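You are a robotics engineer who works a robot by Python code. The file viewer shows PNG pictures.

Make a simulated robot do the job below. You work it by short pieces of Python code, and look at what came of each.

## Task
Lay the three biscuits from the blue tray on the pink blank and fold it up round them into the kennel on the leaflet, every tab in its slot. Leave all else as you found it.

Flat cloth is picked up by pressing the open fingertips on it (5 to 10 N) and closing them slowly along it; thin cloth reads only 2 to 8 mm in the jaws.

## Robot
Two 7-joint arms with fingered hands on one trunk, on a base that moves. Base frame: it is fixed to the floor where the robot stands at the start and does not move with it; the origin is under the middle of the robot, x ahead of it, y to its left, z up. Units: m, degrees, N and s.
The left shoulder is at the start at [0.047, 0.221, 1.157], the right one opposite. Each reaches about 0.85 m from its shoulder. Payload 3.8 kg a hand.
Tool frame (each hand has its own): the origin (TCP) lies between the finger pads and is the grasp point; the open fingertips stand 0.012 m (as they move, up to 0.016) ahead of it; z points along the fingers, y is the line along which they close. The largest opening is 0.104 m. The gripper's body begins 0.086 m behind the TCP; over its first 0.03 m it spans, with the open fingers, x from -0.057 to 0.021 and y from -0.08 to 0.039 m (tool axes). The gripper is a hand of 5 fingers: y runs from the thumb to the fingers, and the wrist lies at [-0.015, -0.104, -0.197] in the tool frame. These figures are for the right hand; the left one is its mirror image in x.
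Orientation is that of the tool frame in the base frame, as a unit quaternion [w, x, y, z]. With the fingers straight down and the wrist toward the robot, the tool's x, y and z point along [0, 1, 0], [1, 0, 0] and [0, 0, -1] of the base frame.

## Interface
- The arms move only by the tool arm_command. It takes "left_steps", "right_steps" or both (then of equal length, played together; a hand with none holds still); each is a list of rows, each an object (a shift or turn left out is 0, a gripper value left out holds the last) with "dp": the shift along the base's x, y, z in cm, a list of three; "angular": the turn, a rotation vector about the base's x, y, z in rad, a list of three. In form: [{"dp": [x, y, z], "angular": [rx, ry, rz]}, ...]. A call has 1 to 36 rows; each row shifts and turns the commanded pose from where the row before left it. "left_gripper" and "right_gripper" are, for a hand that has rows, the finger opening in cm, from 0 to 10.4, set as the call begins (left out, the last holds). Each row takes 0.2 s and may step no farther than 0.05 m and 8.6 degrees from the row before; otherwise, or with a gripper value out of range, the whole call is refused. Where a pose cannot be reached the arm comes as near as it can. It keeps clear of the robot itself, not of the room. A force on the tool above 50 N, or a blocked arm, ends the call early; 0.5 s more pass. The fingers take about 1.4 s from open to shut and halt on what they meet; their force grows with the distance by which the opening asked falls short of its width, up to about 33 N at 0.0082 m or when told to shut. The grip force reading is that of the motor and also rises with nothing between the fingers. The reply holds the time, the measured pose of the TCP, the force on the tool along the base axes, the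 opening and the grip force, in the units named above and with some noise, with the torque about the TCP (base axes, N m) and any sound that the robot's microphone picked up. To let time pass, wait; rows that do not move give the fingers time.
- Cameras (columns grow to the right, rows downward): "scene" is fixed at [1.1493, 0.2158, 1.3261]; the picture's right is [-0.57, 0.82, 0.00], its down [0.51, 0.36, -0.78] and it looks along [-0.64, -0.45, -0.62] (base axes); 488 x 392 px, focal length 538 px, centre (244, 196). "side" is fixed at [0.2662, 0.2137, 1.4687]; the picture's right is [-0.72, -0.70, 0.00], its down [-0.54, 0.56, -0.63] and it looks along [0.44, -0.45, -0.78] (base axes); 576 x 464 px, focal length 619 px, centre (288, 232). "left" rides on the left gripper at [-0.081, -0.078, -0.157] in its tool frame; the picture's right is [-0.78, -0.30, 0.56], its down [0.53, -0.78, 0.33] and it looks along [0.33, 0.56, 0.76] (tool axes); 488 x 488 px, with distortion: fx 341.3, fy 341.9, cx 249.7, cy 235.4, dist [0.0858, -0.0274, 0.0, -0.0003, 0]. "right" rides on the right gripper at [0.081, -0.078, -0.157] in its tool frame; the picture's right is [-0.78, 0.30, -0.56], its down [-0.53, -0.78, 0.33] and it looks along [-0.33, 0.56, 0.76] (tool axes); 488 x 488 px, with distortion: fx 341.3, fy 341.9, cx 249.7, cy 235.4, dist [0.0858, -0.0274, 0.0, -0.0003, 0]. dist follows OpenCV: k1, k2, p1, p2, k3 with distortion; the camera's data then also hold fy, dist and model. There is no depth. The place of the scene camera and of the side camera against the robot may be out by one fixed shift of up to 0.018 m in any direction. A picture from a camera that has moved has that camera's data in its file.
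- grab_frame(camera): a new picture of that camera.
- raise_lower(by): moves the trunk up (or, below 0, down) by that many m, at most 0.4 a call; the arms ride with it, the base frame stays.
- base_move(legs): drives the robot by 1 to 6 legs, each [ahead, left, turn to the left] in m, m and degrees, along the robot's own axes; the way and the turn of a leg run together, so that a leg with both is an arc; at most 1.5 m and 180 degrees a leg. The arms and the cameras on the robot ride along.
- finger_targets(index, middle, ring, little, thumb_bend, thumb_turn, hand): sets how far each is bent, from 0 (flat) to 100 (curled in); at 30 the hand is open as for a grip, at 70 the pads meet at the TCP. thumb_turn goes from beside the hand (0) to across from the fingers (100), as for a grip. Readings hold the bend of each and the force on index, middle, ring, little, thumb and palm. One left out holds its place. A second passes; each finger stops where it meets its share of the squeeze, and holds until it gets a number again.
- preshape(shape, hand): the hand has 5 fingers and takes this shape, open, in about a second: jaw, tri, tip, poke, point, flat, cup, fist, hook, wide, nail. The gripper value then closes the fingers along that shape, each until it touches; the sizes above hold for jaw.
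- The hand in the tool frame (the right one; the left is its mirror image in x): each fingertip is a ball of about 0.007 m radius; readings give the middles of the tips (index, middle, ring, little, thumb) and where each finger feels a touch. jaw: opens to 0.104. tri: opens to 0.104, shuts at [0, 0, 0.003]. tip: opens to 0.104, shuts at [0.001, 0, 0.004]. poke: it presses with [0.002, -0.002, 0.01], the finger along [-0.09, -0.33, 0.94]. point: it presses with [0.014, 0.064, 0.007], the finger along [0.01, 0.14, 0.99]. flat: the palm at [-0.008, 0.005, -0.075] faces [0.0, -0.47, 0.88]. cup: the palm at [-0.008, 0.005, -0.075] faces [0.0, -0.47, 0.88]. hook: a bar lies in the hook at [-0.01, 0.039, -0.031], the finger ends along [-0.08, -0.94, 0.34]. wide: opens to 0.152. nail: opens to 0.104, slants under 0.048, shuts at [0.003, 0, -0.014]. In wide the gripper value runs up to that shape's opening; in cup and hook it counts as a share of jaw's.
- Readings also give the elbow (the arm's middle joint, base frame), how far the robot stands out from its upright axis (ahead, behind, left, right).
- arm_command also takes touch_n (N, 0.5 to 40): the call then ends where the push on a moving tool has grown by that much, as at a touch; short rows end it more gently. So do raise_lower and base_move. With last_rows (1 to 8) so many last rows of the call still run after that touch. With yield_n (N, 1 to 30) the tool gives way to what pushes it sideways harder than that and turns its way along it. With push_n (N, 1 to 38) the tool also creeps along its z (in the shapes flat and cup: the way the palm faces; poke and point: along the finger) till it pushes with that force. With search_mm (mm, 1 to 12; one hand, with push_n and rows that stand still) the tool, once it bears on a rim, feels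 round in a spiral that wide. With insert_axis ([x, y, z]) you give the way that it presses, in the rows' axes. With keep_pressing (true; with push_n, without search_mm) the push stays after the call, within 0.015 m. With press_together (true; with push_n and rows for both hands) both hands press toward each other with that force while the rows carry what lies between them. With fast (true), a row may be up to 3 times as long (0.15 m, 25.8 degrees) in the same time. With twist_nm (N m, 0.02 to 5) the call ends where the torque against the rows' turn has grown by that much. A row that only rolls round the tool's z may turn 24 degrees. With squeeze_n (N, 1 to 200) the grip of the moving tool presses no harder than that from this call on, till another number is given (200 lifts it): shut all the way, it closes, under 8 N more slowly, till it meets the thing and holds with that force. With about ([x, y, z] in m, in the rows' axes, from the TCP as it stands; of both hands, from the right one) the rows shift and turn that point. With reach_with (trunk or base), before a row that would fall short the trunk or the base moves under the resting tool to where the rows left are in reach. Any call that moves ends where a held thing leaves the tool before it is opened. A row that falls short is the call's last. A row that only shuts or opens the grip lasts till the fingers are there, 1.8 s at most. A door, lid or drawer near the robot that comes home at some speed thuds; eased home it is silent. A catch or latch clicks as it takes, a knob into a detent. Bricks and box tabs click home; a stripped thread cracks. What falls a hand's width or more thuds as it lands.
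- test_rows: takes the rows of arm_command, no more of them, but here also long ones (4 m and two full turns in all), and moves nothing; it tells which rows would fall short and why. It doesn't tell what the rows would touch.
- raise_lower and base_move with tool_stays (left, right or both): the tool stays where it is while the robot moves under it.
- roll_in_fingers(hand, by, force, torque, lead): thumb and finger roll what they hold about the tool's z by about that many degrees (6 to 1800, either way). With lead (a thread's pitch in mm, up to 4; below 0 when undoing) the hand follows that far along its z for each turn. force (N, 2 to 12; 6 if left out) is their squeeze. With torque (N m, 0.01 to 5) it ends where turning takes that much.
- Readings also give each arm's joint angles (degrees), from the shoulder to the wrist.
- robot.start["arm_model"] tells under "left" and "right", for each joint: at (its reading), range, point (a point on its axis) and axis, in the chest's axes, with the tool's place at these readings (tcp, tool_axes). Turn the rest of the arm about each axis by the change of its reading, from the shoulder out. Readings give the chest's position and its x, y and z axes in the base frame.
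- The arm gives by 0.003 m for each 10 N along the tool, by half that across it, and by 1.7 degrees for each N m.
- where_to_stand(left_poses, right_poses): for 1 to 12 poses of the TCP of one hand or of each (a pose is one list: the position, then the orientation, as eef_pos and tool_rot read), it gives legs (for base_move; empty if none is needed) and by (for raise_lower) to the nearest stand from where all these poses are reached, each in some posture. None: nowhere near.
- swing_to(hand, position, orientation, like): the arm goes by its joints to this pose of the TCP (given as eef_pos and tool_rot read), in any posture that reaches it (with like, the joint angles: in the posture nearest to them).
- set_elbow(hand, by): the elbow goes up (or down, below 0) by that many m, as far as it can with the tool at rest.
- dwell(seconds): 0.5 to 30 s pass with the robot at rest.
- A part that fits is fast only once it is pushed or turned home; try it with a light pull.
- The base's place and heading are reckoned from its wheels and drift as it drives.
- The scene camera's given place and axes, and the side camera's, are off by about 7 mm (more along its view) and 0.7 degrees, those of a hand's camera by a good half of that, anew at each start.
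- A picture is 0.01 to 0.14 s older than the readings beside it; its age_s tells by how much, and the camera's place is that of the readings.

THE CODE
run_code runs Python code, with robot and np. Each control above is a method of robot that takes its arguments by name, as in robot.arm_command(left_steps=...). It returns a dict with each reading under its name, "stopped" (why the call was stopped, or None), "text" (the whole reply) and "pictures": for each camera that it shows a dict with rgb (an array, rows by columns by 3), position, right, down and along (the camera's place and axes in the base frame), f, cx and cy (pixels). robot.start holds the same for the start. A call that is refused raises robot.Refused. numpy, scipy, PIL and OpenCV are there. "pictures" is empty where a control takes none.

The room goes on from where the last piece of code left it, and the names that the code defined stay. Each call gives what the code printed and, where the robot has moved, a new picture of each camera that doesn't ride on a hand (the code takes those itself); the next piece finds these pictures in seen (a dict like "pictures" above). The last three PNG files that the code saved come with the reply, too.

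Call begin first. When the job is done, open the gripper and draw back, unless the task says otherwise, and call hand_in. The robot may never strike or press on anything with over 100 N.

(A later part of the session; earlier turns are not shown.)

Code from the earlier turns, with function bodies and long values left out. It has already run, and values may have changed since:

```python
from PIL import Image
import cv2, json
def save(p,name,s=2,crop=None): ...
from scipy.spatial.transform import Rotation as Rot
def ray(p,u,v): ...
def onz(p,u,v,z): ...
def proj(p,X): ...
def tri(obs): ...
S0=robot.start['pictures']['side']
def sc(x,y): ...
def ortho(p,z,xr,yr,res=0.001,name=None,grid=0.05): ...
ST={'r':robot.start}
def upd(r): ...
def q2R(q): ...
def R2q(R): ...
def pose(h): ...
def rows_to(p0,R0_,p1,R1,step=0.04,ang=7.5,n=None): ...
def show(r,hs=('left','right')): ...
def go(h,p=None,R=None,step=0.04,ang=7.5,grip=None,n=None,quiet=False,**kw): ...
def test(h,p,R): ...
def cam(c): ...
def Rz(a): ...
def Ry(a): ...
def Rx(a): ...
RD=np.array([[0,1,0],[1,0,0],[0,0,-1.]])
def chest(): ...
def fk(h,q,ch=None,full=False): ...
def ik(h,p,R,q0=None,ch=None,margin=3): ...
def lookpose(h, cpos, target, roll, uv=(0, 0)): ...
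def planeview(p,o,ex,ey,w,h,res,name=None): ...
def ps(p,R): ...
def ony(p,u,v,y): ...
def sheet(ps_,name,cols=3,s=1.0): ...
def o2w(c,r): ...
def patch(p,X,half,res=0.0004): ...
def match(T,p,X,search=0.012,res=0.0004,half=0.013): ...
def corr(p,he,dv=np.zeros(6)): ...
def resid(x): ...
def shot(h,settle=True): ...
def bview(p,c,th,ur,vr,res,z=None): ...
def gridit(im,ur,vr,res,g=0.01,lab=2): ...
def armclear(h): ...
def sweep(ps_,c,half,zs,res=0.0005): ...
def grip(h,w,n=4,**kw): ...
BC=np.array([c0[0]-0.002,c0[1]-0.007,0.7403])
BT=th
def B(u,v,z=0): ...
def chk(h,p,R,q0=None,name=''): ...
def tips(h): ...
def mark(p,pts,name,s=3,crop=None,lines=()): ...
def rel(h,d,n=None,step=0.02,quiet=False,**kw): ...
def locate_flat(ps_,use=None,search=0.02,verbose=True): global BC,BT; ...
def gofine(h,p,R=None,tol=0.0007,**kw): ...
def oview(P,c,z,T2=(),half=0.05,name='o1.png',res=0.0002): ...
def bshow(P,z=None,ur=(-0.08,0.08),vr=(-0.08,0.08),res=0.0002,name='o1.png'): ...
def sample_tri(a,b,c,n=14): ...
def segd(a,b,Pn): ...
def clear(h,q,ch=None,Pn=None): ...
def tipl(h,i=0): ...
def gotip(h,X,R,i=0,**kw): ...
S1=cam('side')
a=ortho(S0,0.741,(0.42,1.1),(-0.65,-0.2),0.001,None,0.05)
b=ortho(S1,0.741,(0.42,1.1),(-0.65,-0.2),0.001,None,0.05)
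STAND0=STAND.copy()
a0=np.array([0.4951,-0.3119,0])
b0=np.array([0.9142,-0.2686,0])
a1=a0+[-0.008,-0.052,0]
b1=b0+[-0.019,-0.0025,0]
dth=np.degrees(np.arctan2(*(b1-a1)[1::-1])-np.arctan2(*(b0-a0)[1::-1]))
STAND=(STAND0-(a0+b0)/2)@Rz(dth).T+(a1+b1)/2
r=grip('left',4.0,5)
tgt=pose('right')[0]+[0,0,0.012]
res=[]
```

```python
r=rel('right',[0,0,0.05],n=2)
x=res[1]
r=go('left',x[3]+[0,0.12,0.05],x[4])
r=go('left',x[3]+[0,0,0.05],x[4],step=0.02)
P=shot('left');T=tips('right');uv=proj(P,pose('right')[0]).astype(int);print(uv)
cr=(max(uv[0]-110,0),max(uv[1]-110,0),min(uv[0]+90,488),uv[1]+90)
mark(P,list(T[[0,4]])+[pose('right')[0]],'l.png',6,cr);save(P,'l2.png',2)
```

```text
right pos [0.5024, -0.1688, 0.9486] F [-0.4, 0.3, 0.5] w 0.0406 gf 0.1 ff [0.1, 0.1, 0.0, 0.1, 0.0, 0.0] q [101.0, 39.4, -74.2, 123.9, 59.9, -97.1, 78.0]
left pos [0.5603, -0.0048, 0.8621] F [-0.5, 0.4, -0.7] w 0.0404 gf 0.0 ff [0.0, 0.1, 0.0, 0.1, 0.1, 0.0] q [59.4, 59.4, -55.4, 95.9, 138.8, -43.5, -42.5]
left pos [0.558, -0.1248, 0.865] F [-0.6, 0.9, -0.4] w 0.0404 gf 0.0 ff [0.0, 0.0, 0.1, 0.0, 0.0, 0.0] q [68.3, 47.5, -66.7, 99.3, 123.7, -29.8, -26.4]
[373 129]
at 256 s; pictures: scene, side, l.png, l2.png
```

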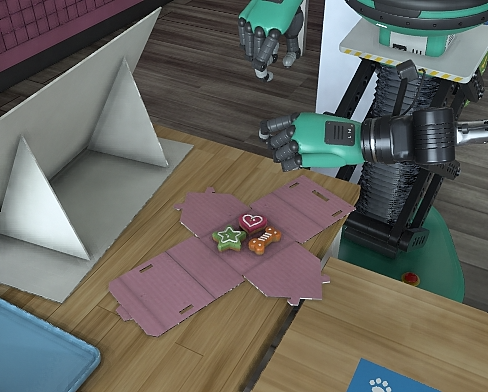

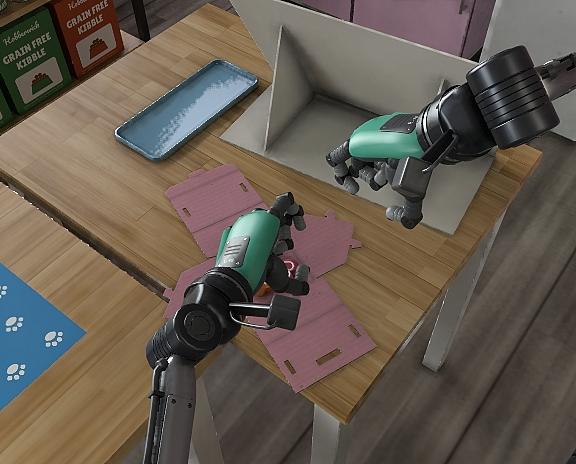

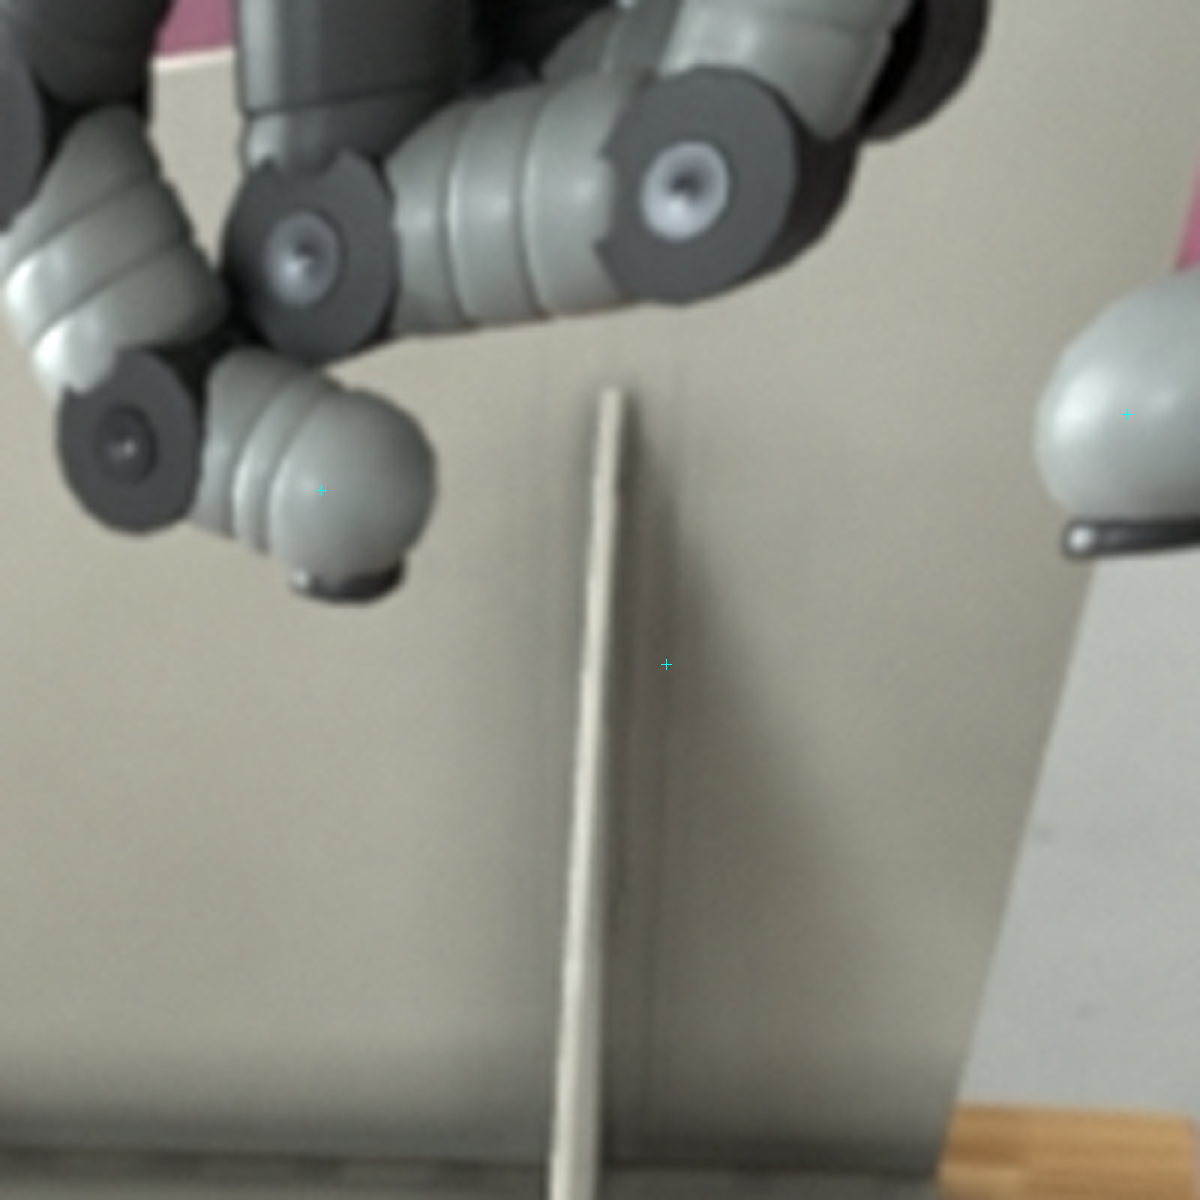

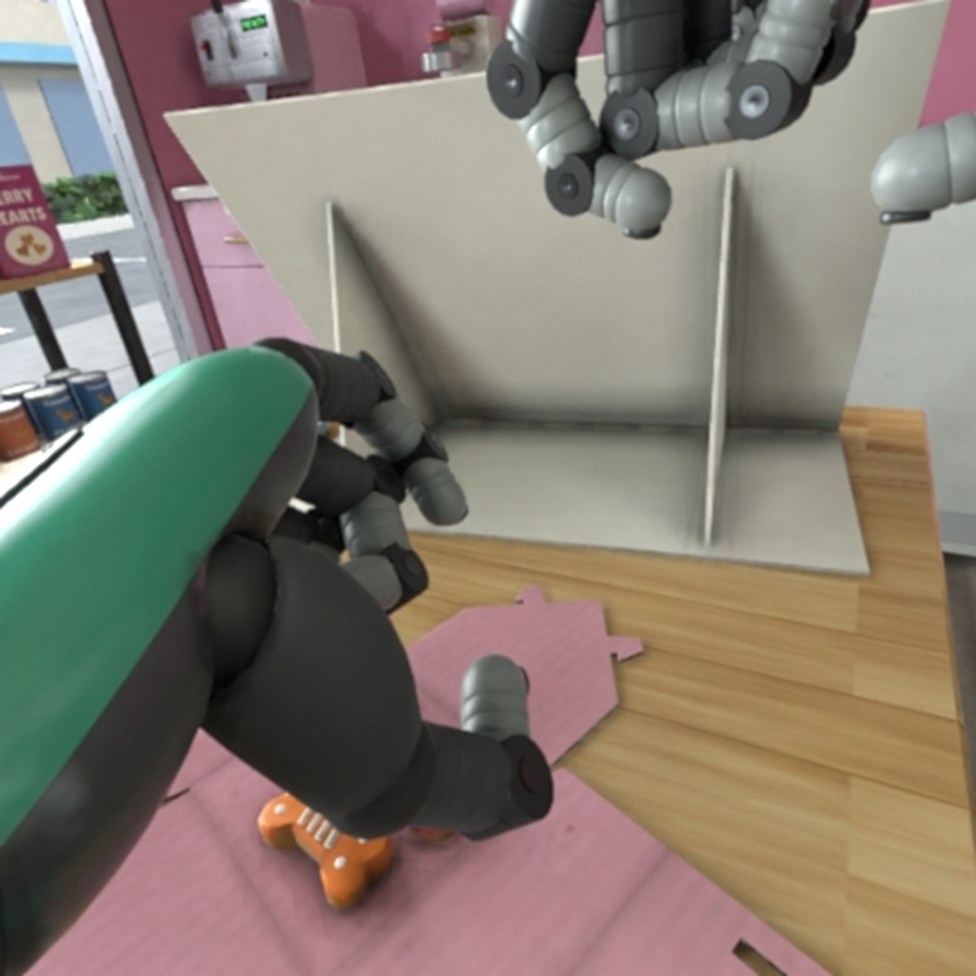

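```python
r=rel('left',[0,0.10,0.06],n=4)
ims=[]
def sideview(P,h,name=None):
    p,R=pose(h)
    im=planeview(P,p+R@np.array([0,0.10,-0.15]),-R[:,1],R[:,2],0.22,0.19,0.0004)
    im=np.ascontiguousarray(im)
    for yy in range(-120,101,20):
        for zz in range(-140,41,20):
            cv2.drawMarker(im,(int((100-yy)/0.4),int((zz+150)/0.4)),(0,255,255) if (yy or zz) else (255,0,0),cv2.MARKER_CROSS,6,1)
    return im
for sh,w in (('poke',None),('point',None),('tip',4.0),('tip',0.0),('nail',4.0),('wide',11.0)):
    r=upd(robot.preshape(shape=sh,hand='right'))
    if w is not None: r=grip('right',w,6)
    print(sh,r['right_bend'],np.array(r['right_fingertips']).round(3).tolist())
    P=shot('left');ims.append(sideview(P,'right'))
sheet(ims,'l.png',3)
```

```text
left pos [0.5559, -0.026, 0.923] F [0.1, -0.3, 0.3] w 0.0404 gf 0.1 ff [0.1, 0.1, 0.1, 0.0, 0.0, 0.0] q [68.1, 60.5, -57.5, 101.4, 134.6, -41.7, -30.6]
poke [66.0, 90.0, 92.0, 92.0, 100.0, 94.0] [[0.002, 0.006, 0.005], [-0.009, -0.003, -0.041], [-0.025, -0.007, -0.051], [-0.038, -0.009, -0.056], [0.011, 0.001, -0.037]]
point [27.0, 96.0, 97.0, 97.0, 100.0, 59.0] [[0.013, 0.062, 0.001], [-0.01, -0.009, -0.052], [-0.025, -0.011, -0.059], [-0.037, -0.011, -0.062], [0.019, 0.034, -0.028]]
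tip [54.0, 93.0, 95.0, 96.0, 54.0, 100.0] [[0.001, 0.027, 0.004], [-0.009, -0.005, -0.047], [-0.025, -0.007, -0.055], [-0.036, -0.009, -0.061], [0.001, -0.028, 0.003]]
tip [70.0, 100.0, 100.0, 100.0, 70.0, 100.0] [[0.002, 0.004, 0.004], [-0.01, -0.004, -0.057], [-0.025, -0.008, -0.064], [-0.037, -0.006, -0.07], [0.001, -0.007, 0.003]]
nail [65.0, 93.0, 95.0, 96.0, 42.0, 100.0] [[0.002, 0.027, -0.014], [-0.009, -0.004, -0.047], [-0.025, -0.007, -0.055], [-0.036, -0.008, -0.062], [0.001, -0.028, -0.015]]
wide [28.0, 28.0, 28.0, 28.0, 38.0, 97.0] [[0.006, 0.06, 0.003], [-0.011, 0.062, 0.002], [-0.027, 0.063, -0.001], [-0.044, 0.058, -0.02], [-0.001, -0.064, 0.0]]
at 279 s; pictures: scene, side, l.png
```

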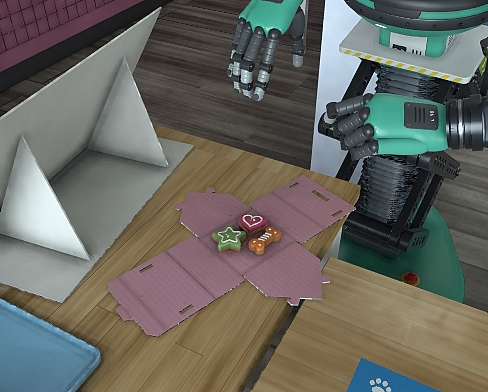

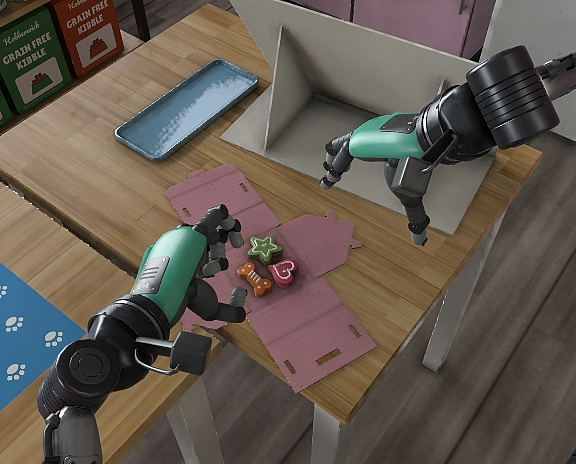

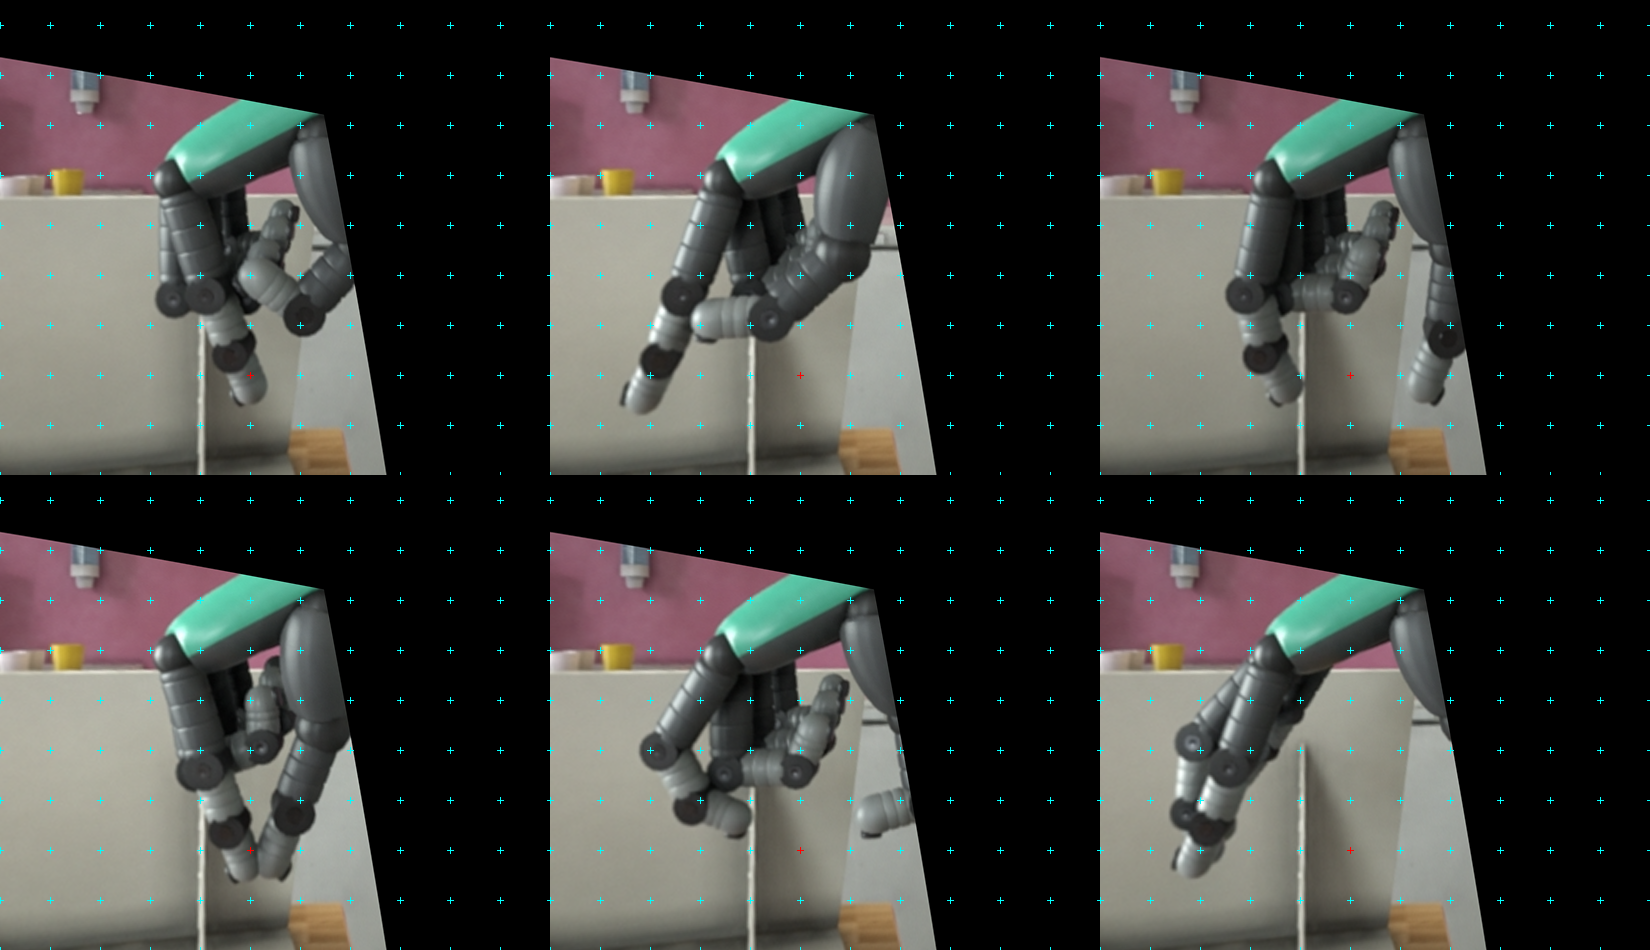

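```python
def caps(h,p,R,ft=None,q=None):
    sx=1 if h=='right' else -1
    ft=np.array(ST['r'][h+'_fingertips'] if ft is None else ft)
    T=lambda x,y,z:p+R@np.array([x*sx,y,z])
    W=lambda v:p+R@np.array(v)
    C={'knuck':(T(.008,.03,-.078),T(-.043,.025,-.085),.014),
       'palm':(T(-.015,-.01,-.10),T(-.015,-.05,-.13),.038),
       'wrist':(T(-.015,-.07,-.16),T(-.015,-.104,-.197),.048),
       'thumbbase':(T(0,-.03,-.09),T(0,-.035,-.06),.022),
       'cam':(T(.085,-.085,-.165),T(.081,-.078,-.157),.026),
       'bracket':(T(.081,-.085,-.165),T(0,-.08,-.17),.012)}
    for i,(nm,kx) in enumerate((('index',.008),('middle',-.01),('ring',-.027),('little',-.043))):
        if ft[i][2]<-0.035: C[nm]=(T(kx,.03,-.034-0.004*max(i-1,0)),T(kx,.0,-.034-0.004*max(i-1,0)),.009);C[nm+'p']=(T(kx,.03,-.078),T(kx,.03,-.036),.010)
        else:
            k=T(kx,.03,-.078);t=W(ft[i]);L_=np.linalg.norm(t-k);d=(t-k)/L_
            nrm=np.cross(d,R[:,0]);nrm*=np.sign(nrm@R[:,1]);m=k+d*L_*0.55+nrm*np.sqrt(max(0.093**2-L_**2,0))*0.45
            C[nm+'p']=(k,m,.010);C[nm]=(m,t,.0075)
    k=T(0,-.037,-.055);t=W(ft[4]);L_=np.linalg.norm(t-k);d=(t-k)/L_
    nrm=np.cross(d,R[:,0]);nrm/=np.linalg.norm(nrm);nrm*=np.sign(nrm@(-R[:,1]+R[:,2]));m=k+d*L_*0.6+nrm*np.sqrt(max(0.066**2-L_**2,0))*0.48
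    C['thumbp']=(k,m,.011);C['thumb']=(m,t,.008)
    if q is not None:
        pts=fk(h,q,None,True)[2];C['fore']=(pts[4],pts[5],.028);C['elbow']=(pts[3],pts[4],.06)
    return C
def capcap(A,B_):
    best=(9,None,None)
    for na,(a,b,ra) in A.items():
        Pn=a+np.linspace(0,1,9)[:,None]*(b-a)
        for nb,(c,d,rb) in B_.items():
            e=segd(c,d,Pn)-ra-rb
            if e<best[0]:best=(round(float(e),3),na,nb)
    return best
def cappts(A,Pn,skip=()):
    return min((round(float(segd(a,b,Pn)-r),3),n) for n,(a,b,r) in A.items() if n not in skip)
def captab(A,skip=()):
    return min((round(float(min(a[2],b[2])-r-0.739),3),n) for n,(a,b,r) in A.items() if n not in skip)
# blank model (mm): panel polygons in own (along hinge a, out b) coordinates
def gable(L):
    t=[(53.5,0),(53.5,55),(31,77.5),(33.5,80),(36.5,77),(39.5,83),(40,88),(33,94),(21,87),(0,108)]
    if not L: t=[(53.5,0),(53.5,55),(31.5,77.5),(34,80),(37,77),(40,83),(42,90),(35,96.5),(21,87.5),(0,108)]
    return t+[(-a,b) for a,b in t[-2::-1]]
def rect(a0,a1,b0,b1): return [(a0,b0),(a1,b0),(a1,b1),(a0,b1)]
WALL=[(50,0),(62,3),(62,55.5),(-62,55.5),(-62,3),(-50,0)]
PAN={'gL':[gable(1)],'gR':[gable(0)],'wN':[WALL],'wF':[WALL],
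 'rN':[rect(-62,62,0,77),rect(47.3,52.8,32.5,53.2),rect(-52.8,-47.3,32.5,53.2),rect(-17.3,17.3,52.3,60.8)],
 'rF':[rect(-62,62,0,81.5),rect(47.3,52.8,31.5,52.5),rect(-52.8,-47.3,31.5,52.5)],
 'flap':[[(62,0),(62,14),(50,22.5),(-50,22.5),(-62,14),(-62,0)]],'tab':[[(14.5,0),(11.5,12),(-11.5,12),(-14.5,0)]]}
ANG=dict(gL=0,gR=0,wN=0,wF=0,rN=0,rF=0,flap=0,tab=0)
def frames(A=None):
    A={**ANG,**(A or {})};F={}
    def mk(o,a,out,ang):
        t=np.radians(ang);out=np.array(out,float);up=np.array([0,0,1.])
        return (np.array(o,float),np.array(a,float),out*np.cos(t)+up*np.sin(t),-out*np.sin(t)+up*np.cos(t))
    F['gL']=mk([0,50,0],[1,0,0],[0,1,0],A['gL']);F['gR']=mk([0,-50,0],[1,0,0],[0,-1,0],A['gR'])
    for s,sg in (('N',-1),('F',1)):
        F['w'+s]=mk([55*sg,0,0],[0,1,0],[sg,0,0],A['w'+s]);o,_,b,_=F['w'+s]
        F['r'+s]=mk(o+b*55.5,[0,1,0],[sg,0,0],A['w'+s]+A['r'+s])
    o,_,b,_=F['rF'];t=A['wF']+A['rF']+A['flap'];F['flap']=mk(o+b*81.5,[0,1,0],[1,0,0],t)
    o,_,b,_=F['flap'];F['tab']=mk(o+b*22.5,[0,1,0],[1,0,0],t+A['tab'])
    return F
def Bw(X): return BC+np.asarray(X,float)@Rz(BT).T/1000
def Bi(X): return (np.asarray(X,float)-BC)@Rz(BT)*1000
def pp(nm,a,b,n=0,A=None):
    o,ea,eb,en=frames(A)[nm];return o+ea*a+eb*b+en*n
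def outlines(A=None,which=None):
    F=frames(A);out=[Bw([(a,b,0) for a,b in rect(-55,55,-50,50)+[(-55,-50)]])]
    for nm,polys in PAN.items():
        if which and nm not in which: continue
        o,ea,eb,en=F[nm]
        for po in polys: out.append(Bw([o+ea*a+eb*b for a,b in po+po[:1]]))
    return out
def cloud(A=None,which=None,st=4):
    F=frames(A);out=[]
    for nm,polys in PAN.items():
        if which and nm not in which: continue
        o,ea,eb,en=F[nm];po=np.array(polys[0],np.float32)
        pts=[(a,b) for a in np.arange(-62,63,st) for b in np.arange(0,110,st) if cv2.pointPolygonTest(po,(float(a),float(b)),False)>=0]+polys[0]
        out+= [o+ea*a+eb*b for a,b in pts]
    return Bw(out)
r=upd(robot.preshape(shape='poke',hand='right'));FT={'poke':np.array(r['right_fingertips'])}
r=go('left',[0.60,0.03,0.90],Rz(-50)@RD)
r=go('right',[0.52,-0.20,0.88],Rz(-5)@RD)
PL=shot('left');PR=shot('right');locate_flat([PL]);locate_flat([PR]);locate_flat([PL,PR])
Image.fromarray(np.hstack([mark(p,[],None,1.6,lines=outlines()) for p in (PL,PR)])).save('o1.png')
```

```text
left pos [0.5992, 0.0314, 0.8998] F [0.5, -0.7, -0.9] w 0.0404 gf 0.1 ff [0.1, 0.0, 0.0, 0.1, 0.1, 0.0] q [93.8, 54.4, -73.9, 99.6, 89.5, -62.7, -5.9]
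right pos [0.5178, -0.2001, 0.8806] F [-0.4, -0.6, 0.0] w 0.0 gf 0.1 ff [0.0, 0.1, 0.0, 0.0, 0.0, 0.1] q [94.9, 44.6, -80.4, 124.8, 50.2, -91.7, 81.5]
blank [ 0.6419 -0.1316  0.7403] -15.28 n 17 med res mm 0.17
blank [ 0.6434 -0.1302  0.7403] -15.22 n 17 med res mm 0.35
blank [ 0.6427 -0.131   0.7403] -15.27 n 34 med res mm 0.74
at 284 s; pictures: scene, side, o1.png
```

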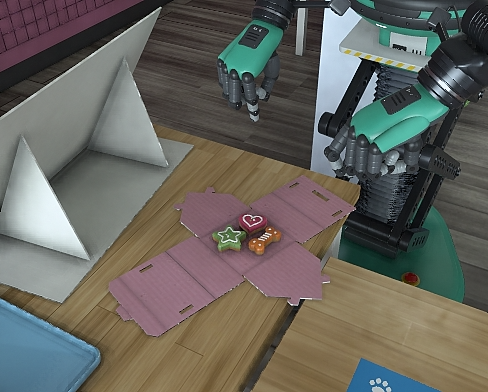

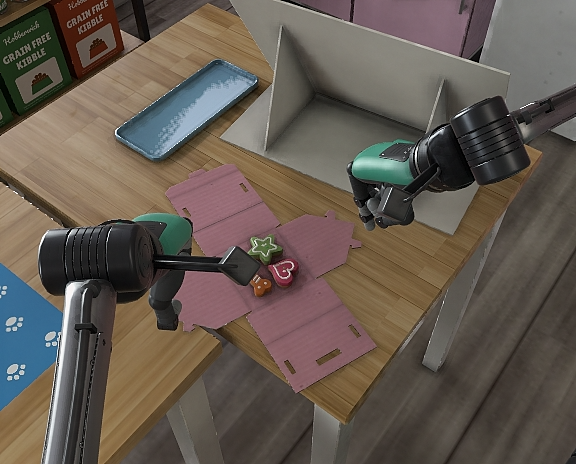

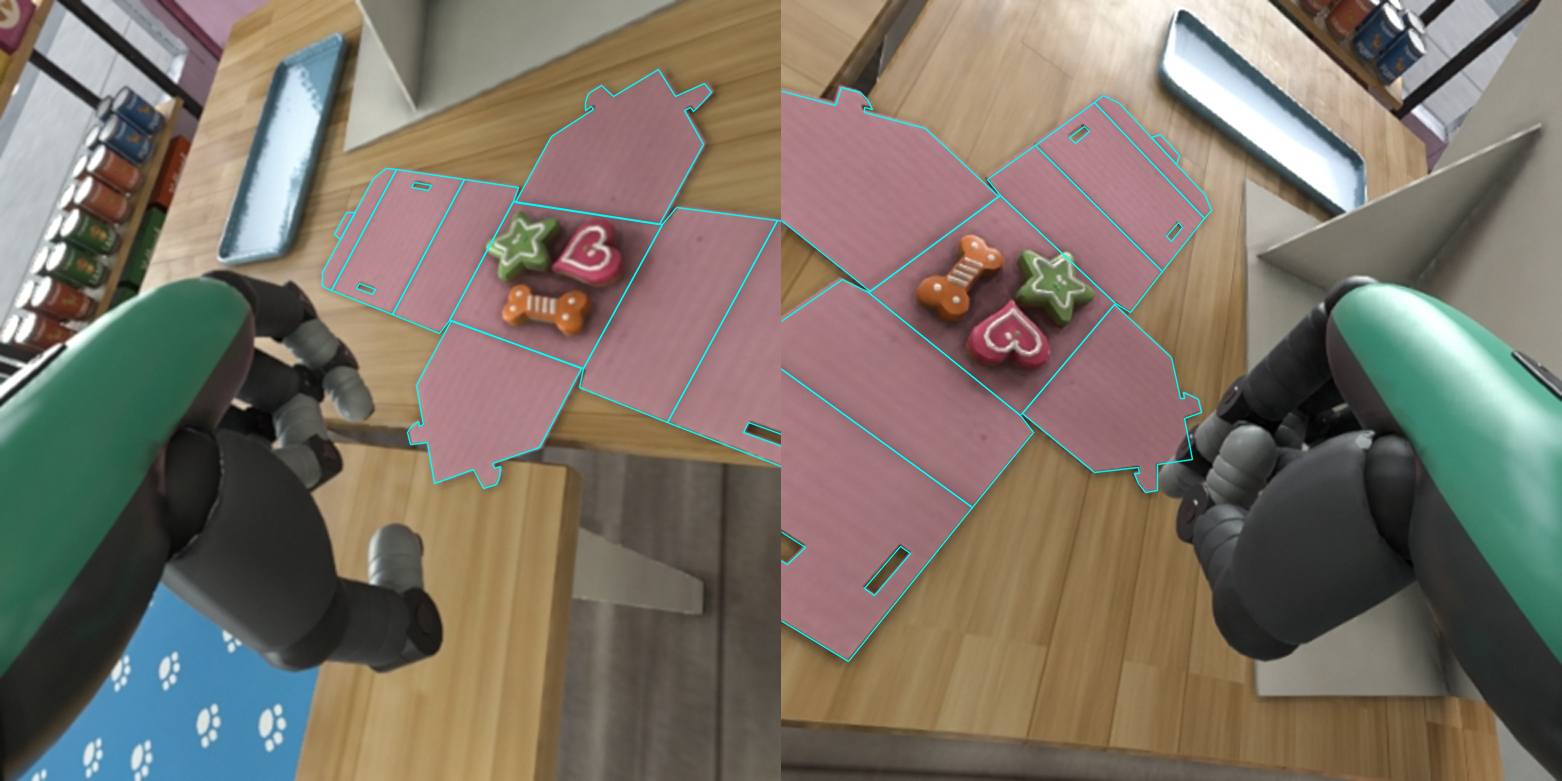

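```python
r=upd(robot.finger_targets(hand='left',index=93));print(r['left_bend'],np.array(r['left_fingertips']).round(3).tolist())
FT['thumbL']=np.array(r['left_fingertips'])
def Rt(yaw,tilt=0,lean=0): return Rz(BT+yaw)@Rx(lean)@Ry(tilt)@RD   # yaw relative to the blank
def plan(h,X,R,i,ft=None,q0=None):
    ft=np.array(ST['r'][h+'_fingertips']) if ft is None else ft
    p=np.array(X)-R@ft[i];q,e1,e2=ik(h,p,R,q0,margin=1);return dict(p=p,R=R,q=q,e=round(e1,3),C=caps(h,p,R,ft,q))
def standpts(): 
    return STAND+np.array([-0.002,0,0])
def arc(nm,a,b,n,ang): return Bw(pp(nm,a,b,n,{nm:ang}))
H=plan('right',B(-70,15,7),Rt(25,-12),0);print('hold',H['e'],H['q'].round(0),cappts(H['C'],standpts()),captab(H['C'],('index',)))
for yaw in (-45,-65,-90):
  for ang in (0,45,90,115):
    L_=plan('left',arc('gL',-3,95,-9,ang)+([0,0,0.017] if ang==0 else [0,0,0]),Rt(yaw,3),4)
    print(yaw,ang,L_['e'],L_['q'].round(0),capcap(L_['C'],H['C']),cappts(L_['C'],cloud({'gL':ang},['gL']),('thumb',)),cappts(H['C'],cloud({'gL':ang},['gL'])))
```

```text
[87.0, 93.0, 95.0, 96.0, 44.0, 100.0] [[-0.005, -0.006, -0.036], [0.008, -0.004, -0.048], [0.025, -0.007, -0.054], [0.037, -0.008, -0.061], [-0.0, -0.028, -0.015]]
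hold 0.0 [ 84.  29. -94. 106.  20. -69.  82.] (0.056, 'elbow') (0.016, 'thumbp')
-45 0 0.0 [ 83.  26. -76.  56.  93. -55. -39.] (0.075, 'cam', 'knuck') (0.015, 'index') (0.031, 'index')
-45 45 0.0 [ 87.  27. -77.  62.  92. -59. -31.] (0.081, 'thumbbase', 'knuck') (0.006, 'middle') (0.031, 'index')
-45 90 0.0 [ 91.  23. -78.  67.  88. -59. -21.] (0.043, 'thumbp', 'knuck') (0.012, 'index') (0.014, 'indexp')
-45 115 0.0 [ 91.  19. -80.  67.  86. -58. -16.] (0.017, 'thumbp', 'knuck') (0.01, 'index') (-0.009, 'indexp')
-65 0 0.0 [ 83.  19. -71.  43.  99. -67. -66.] (0.07, 'knuck', 'indexp') (0.015, 'index') (0.031, 'index')
-65 45 0.0 [ 87.  21. -72.  51.  99. -70. -58.] (0.063, 'knuck', 'knuck') (0.008, 'thumbbase') (0.031, 'index')
-65 90 0.0 [ 90.  18. -74.  57.  97. -69. -47.] (0.041, 'index', 'knuck') (0.012, 'index') (0.014, 'indexp')
-65 115 0.0 [ 90.  15. -75.  58.  96. -66. -43.] (0.026, 'thumbp', 'knuck') (0.009, 'index') (-0.009, 'indexp')
-90 0 0.003 [  90.    3.  -80.   11.  112.  -84. -102.] (0.05, 'knuck', 'indexp') (0.014, 'thumbp') (0.031, 'index')
-90 45 0.0 [ 90.  10. -69.  30. 102. -86. -89.] (0.04, 'indexp', 'knuck') (0.007, 'thumbp') (0.031, 'index')
-90 90 0.0 [ 91.   9. -70.  40. 102. -84. -77.] (0.02, 'indexp', 'knuck') (0.012, 'middle') (0.014, 'indexp')
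-90 115 0.0 [ 91.   6. -71.  41. 101. -81. -74.] (0.013, 'index', 'knuck') (0.01, 'middle') (-0.009, 'indexp')
at 285 s; pictures: scene, side
```

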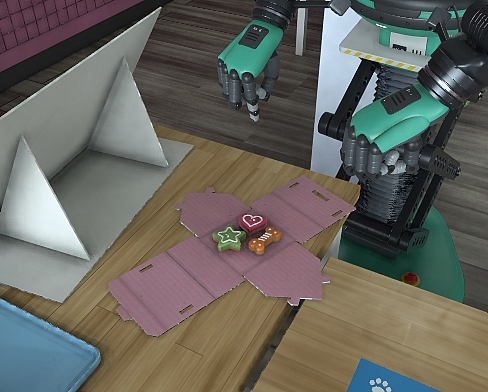

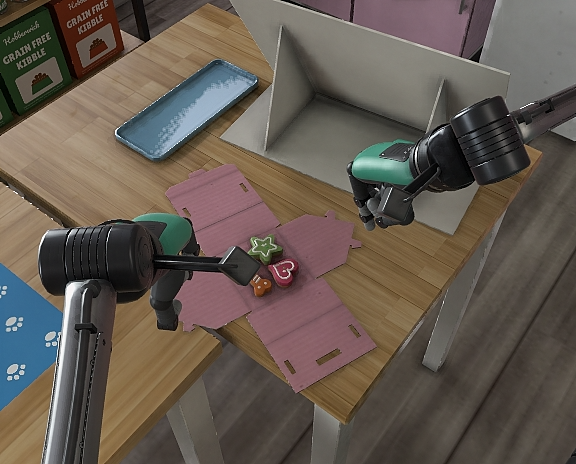

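```python
Rh=Rt(15,-18)
H=plan('right',B(-78,15,7),Rh,0);print('hold',H['e'],H['q'].round(0),cappts(H['C'],standpts()),captab(H['C'],('index',)))
r=gotip('right',B(-78,15,60),Rh,step=0.025)
r=gotip('right',B(-78,15,16),Rh,step=0.015)
r=rel('right',[0,0,-0.016],n=10,touch_n=2);print(Bi(tips('right')[0]))
r=rel('right',[0,0,-0.001],n=2);print(Bi(tips('right')[0]))
Rn=Rt(-45,3);dn=Rz(BT)@np.array([0.7071,-0.7071,0])
Xn=B(-9.2,148.8,0)-dn*0.016
r=gotip('left',Xn+[0,0,0.05],Rn,4,step=0.025)
r=gotip('left',Xn+[0,0,0.016],Rn,4,step=0.015)
r=rel('left',[0,0,-0.014],n=10,touch_n=1.5);print(Bi(tips('left')[4]))
PL=shot('left');show(ST['r']);uv=proj(PL,tips('left')[4]).astype(int)
mark(PL,[tips('left')[4]],'l.png',5,(uv[0]-90,uv[1]-120,uv[0]+110,uv[1]+80));
```

```text
hold 0.0 [ 83.  24. -98. 107.  12. -81.  96.] (0.068, 'elbow') (0.013, 'thumbp')
right pos [0.5706, -0.0982, 0.8022] F [0.0, -0.5, -0.4] w 0.0 gf 0.1 ff [0.0, 0.0, 0.0, 0.1, 0.0, 0.0] q [88.1, 25.5, -94.9, 111.2, 17.6, -84.2, 93.0]
right pos [0.5704, -0.1008, 0.7591] F [0.2, -0.6, -0.5] w 0.0 gf 0.2 ff [0.0, 0.1, 0.1, 0.0, 0.1, 0.0] q [84.7, 24.9, -98.2, 107.8, 13.0, -81.3, 95.4]
STOPPED: stopped in row 8 (right hand): the force on the tool changed by as much as was asked; the commanded pose now lies on the row's line, as far along as the tool got
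right pos [0.571, -0.1004, 0.7518] F [-0.1, 0.2, 0.7] w 0.0 gf 0.1 ff [1.3, 0.1, 0.0, 0.0, 0.0, 0.0] q [83.8, 24.8, -98.5, 107.1, 12.1, -80.7, 95.7]
[-77.1574  12.9907   8.7733]
right pos [0.571, -0.1005, 0.7517] F [-1.6, -0.1, 3.2] w 0.0 gf 0.1 ff [3.4, 0.1, 0.0, 0.0, 0.0, 0.0] q [83.7, 24.7, -98.5, 107.0, 12.0, -80.6, 95.8]
[-77.1195  12.8925   8.6721]
left pos [0.6791, 0.0052, 0.7728] F [-0.7, 0.7, 0.5] w 0.0188 gf 0.0 ff [0.0, 0.0, 0.0, 0.0, 0.0, 0.0] q [85.6, 32.6, -76.3, 64.4, 94.2, -58.2, -35.5]
left pos [0.6809, 0.008, 0.7395] F [-0.3, -0.9, -0.5] w 0.0188 gf 0.0 ff [0.0, 0.0, 0.1, 0.0, 0.0, 0.0] q [82.5, 31.5, -76.5, 62.5, 92.8, -55.0, -37.0]
STOPPED: stopped in row 9 (left hand): the force on the tool changed by as much as was asked; the commanded pose now lies on the row's line, as far along as the tool got
left pos [0.6812, 0.0074, 0.7316] F [0.0, 0.3, 1.5] w 0.0186 gf 0.4 ff [0.1, 0.0, 0.1, 0.0, 1.0, 0.1] q [81.8, 30.9, -76.2, 61.4, 92.6, -54.6, -37.8]
[-19.2066 161.4173   7.7101]
left pos [0.6812, 0.0074, 0.7316] F [0.2, -0.3, 1.0] w 0.0186 gf 1.0 ff [0.0, 0.1, 0.0, 0.1, 1.1, 0.0] q [81.8, 30.9, -76.2, 61.4, 92.6, -54.6, -37.8]
right pos [0.5712, -0.1005, 0.7518] F [1.3, 0.2, 1.2] w 0.0 gf 0.1 ff [1.0, 0.0, 0.0, 0.1, 0.0, 0.0] q [83.7, 24.7, -98.4, 107.1, 12.0, -80.7, 95.7]
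at 297 s; pictures: scene, side, l.png
```

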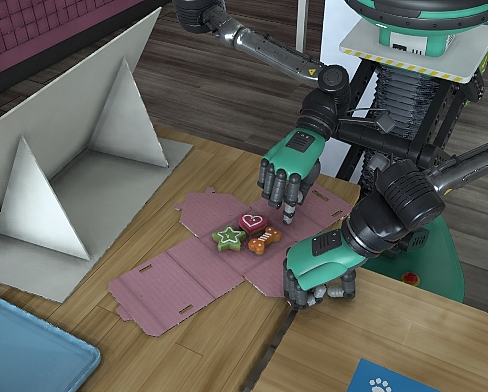

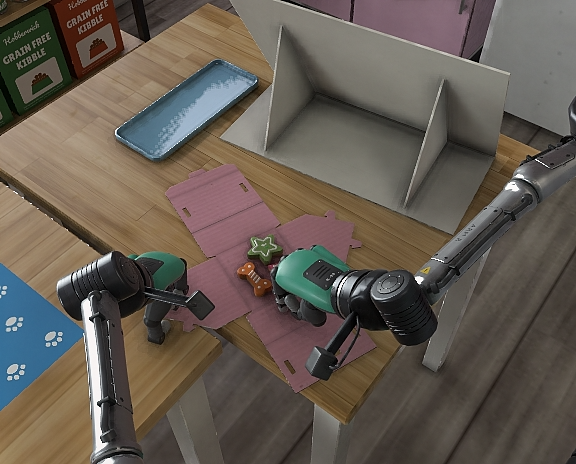

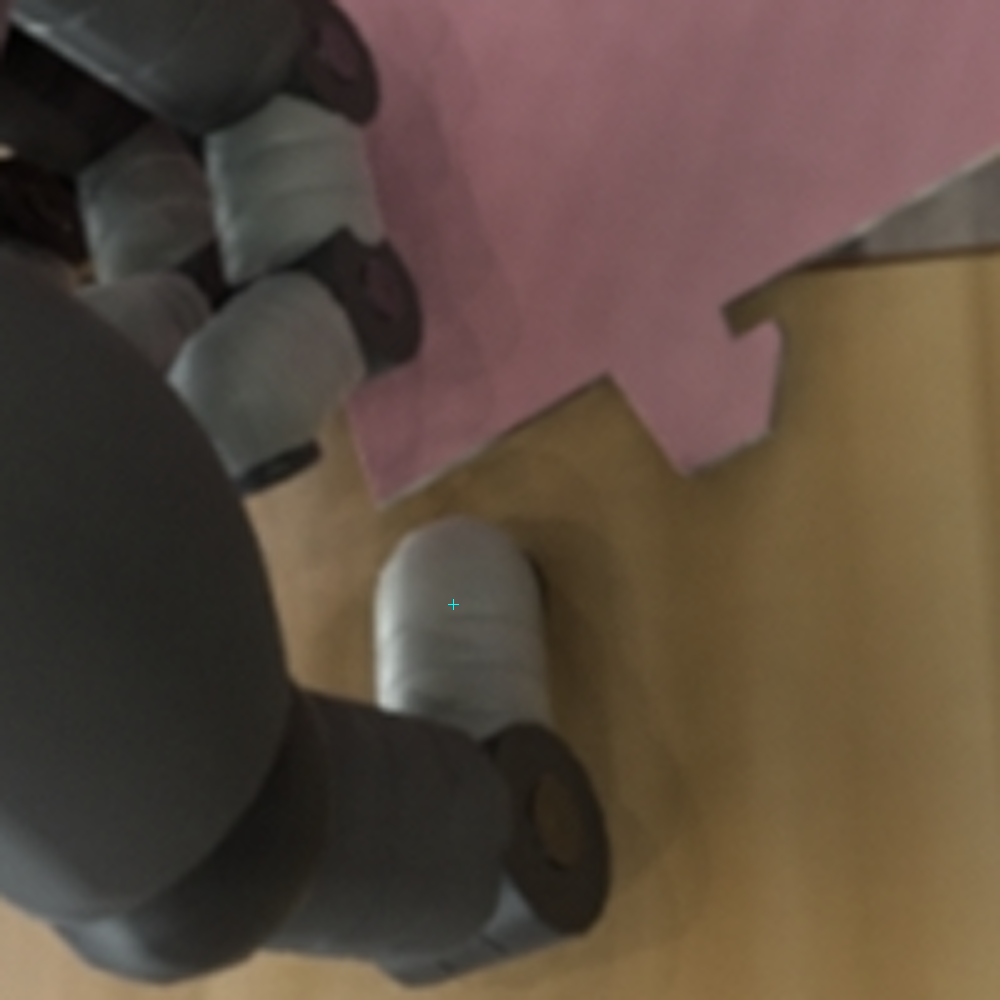

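```python
r=rel('right',[0,0,-0.0015],n=2)
def st(h,i):
    r=ST['r'];F=Rz(BT).T@np.array(r[h+'_force']);print(h,'tip',Bi(tips(h)[i]).round(1),'F(u,v,z)',F.round(1),'ff',r[h+'_finger forces'],r.get('stopped') or '')
st('right',0)
r=rel('left',[0,0,-0.0007],n=1,quiet=True);st('left',4)
for k in range(6):
    r=rel('left',dn*0.0025,n=2,quiet=True);st('left',4)
    if np.linalg.norm(r['left_force'][:2])>6: break
st('right',0)
PL=shot('left');uv=proj(PL,tips('left')[4]).astype(int)
mark(PL,[tips('left')[4]],'l.png',5,(uv[0]-90,uv[1]-120,uv[0]+110,uv[1]+80),lines=outlines(None,['gL']));
```

```text
right pos [0.5708, -0.1004, 0.7516] F [0.7, -0.1, 5.7] w 0.0 gf 0.0 ff [4.5, 0.0, 0.1, 0.0, 0.0, 0.0] q [83.6, 24.8, -98.4, 107.1, 11.7, -80.7, 95.8]
right tip [-76.9  12.2   9. ] F(u,v,z) [0.7 0.1 5.7] ff [4.5, 0.0, 0.1, 0.0, 0.0, 0.0] 
left tip [-19.3 161.4   7.6] F(u,v,z) [-1.4  0.   1.4] ff [0.0, 0.0, 0.0, 0.0, 1.5, 0.0] 
left tip [-17.5 159.6   7.9] F(u,v,z) [-0.1  1.5  2.2] ff [0.0, 0.0, 0.0, 0.1, 2.6, 0.0] 
left tip [-16.7 157.9   7.2] F(u,v,z) [-0.2  0.9  1.5] ff [0.1, 0.0, 0.0, 0.0, 1.1, 0.0] 
left tip [-14.4 156.9   8.2] F(u,v,z) [ 0.7 -0.1  0.2] ff [0.1, 0.0, 0.0, 0.1, 0.9, 0.1] 
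left tip [-12.7 154.8   8.3] F(u,v,z) [-0.4  1.4  2.5] ff [0.0, 0.1, 0.0, 0.1, 2.3, 0.0] 
left tip [-11.1 153.1   7.7] F(u,v,z) [-1.2  0.2  0.4] ff [0.0, 0.0, 0.1, 0.0, 1.7, 0.0] 
left tip [ -9.4 151.8   7.4] F(u,v,z) [-0.4 -0.   2.8] ff [0.0, 0.1, 0.0, 0.0, 2.9, 0.1] 
right tip [-83.8  12.2   8.8] F(u,v,z) [ 1.7 -0.3  4.4] ff [4.3, 0.1, 0.0, 0.0, 0.1, 0.0]
at 304 s; pictures: scene, side, l.png
```

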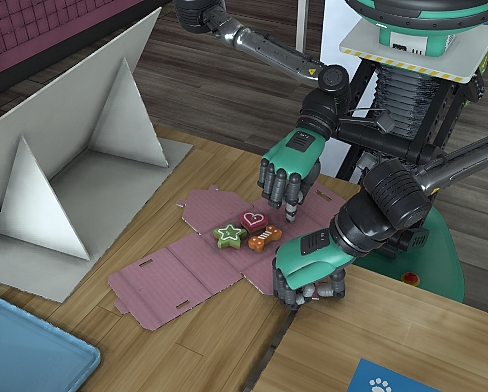

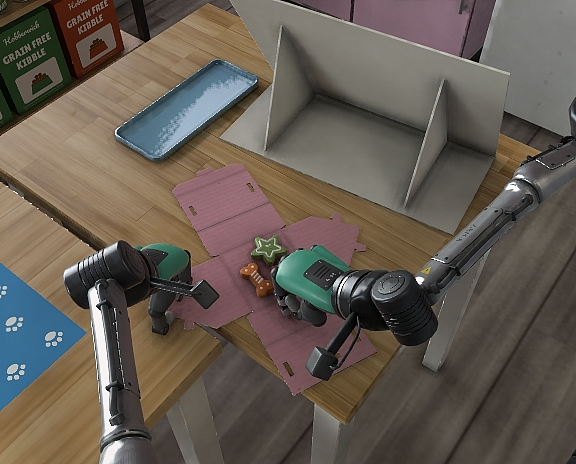

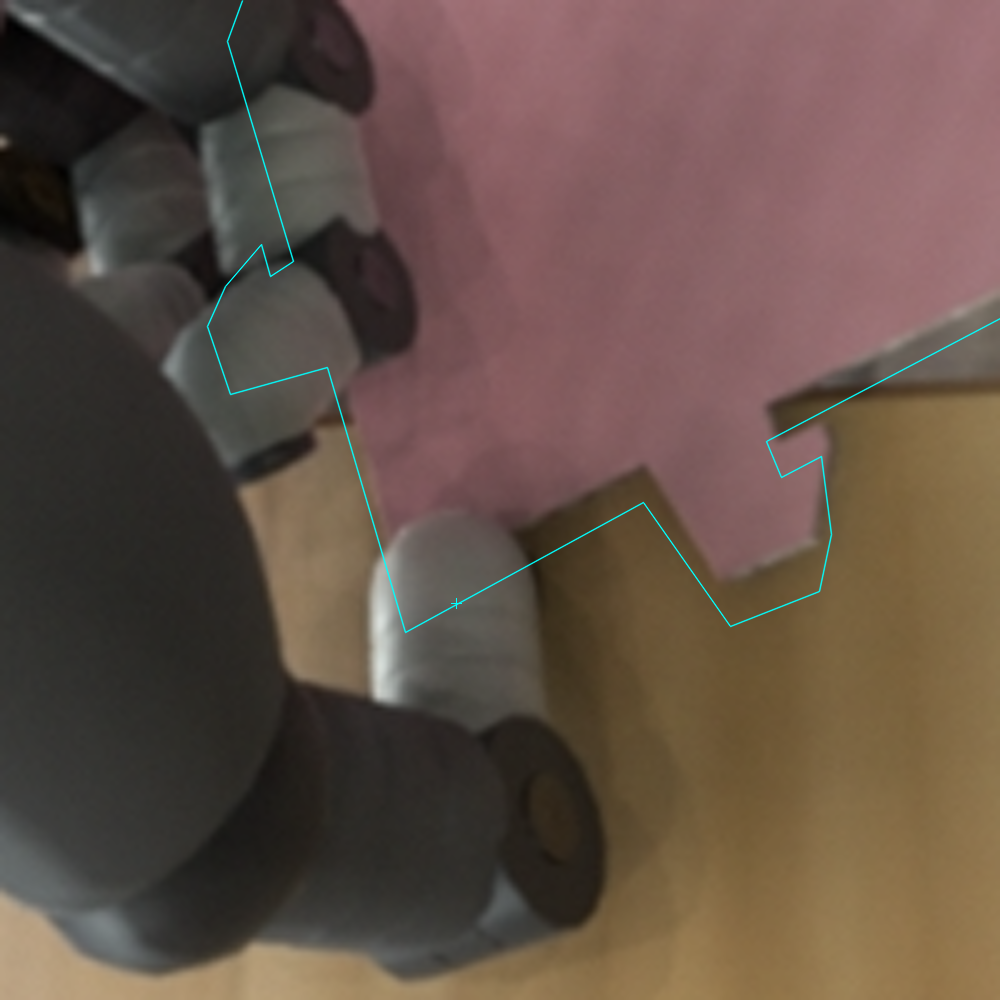

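```python
print(ST['r']['right_bend'],ST['r']['right_fingertips'])
r=rel('left',-dn*0.01+[0,0,0.002],n=2,quiet=True)
r=rel('left',[0,0,0.06],n=3,quiet=True)
r=rel('right',[0,0,0.06],n=4,quiet=True)
r=upd(robot.preshape(shape='jaw',hand='right'));r=grip('right',7.0,4)
PL=shot('left');PR=shot('right')
locate_flat([PL,PR],search=0.025);locate_flat([PL,PR])
print(np.array(ST['r']['right_fingertips']).round(3))
Image.fromarray(np.hstack([mark(p,[],None,1.6,lines=outlines()) for p in (PL,PR)])).save('o1.png')
```

```text
[73.0, 93.0, 95.0, 96.0, 100.0, 100.0] [[0.0029, -0.0054, 0.0011], [-0.0084, -0.0038, -0.0465], [-0.0248, -0.0076, -0.0545], [-0.0369, -0.009, -0.0614], [0.0052, -0.0031, -0.0406]]
blank [ 0.6385 -0.1341  0.7403] -17.84 n 21 med res mm 0.42
blank [ 0.6385 -0.1342  0.7403] -17.89 n 21 med res mm 0.4
[[ 0.006  0.044  0.005]
 [-0.011  0.042  0.005]
 [-0.027  0.043  0.001]
 [-0.042  0.045 -0.014]
 [-0.    -0.043  0.003]]
at 311 s; pictures: scene, side, o1.png
```

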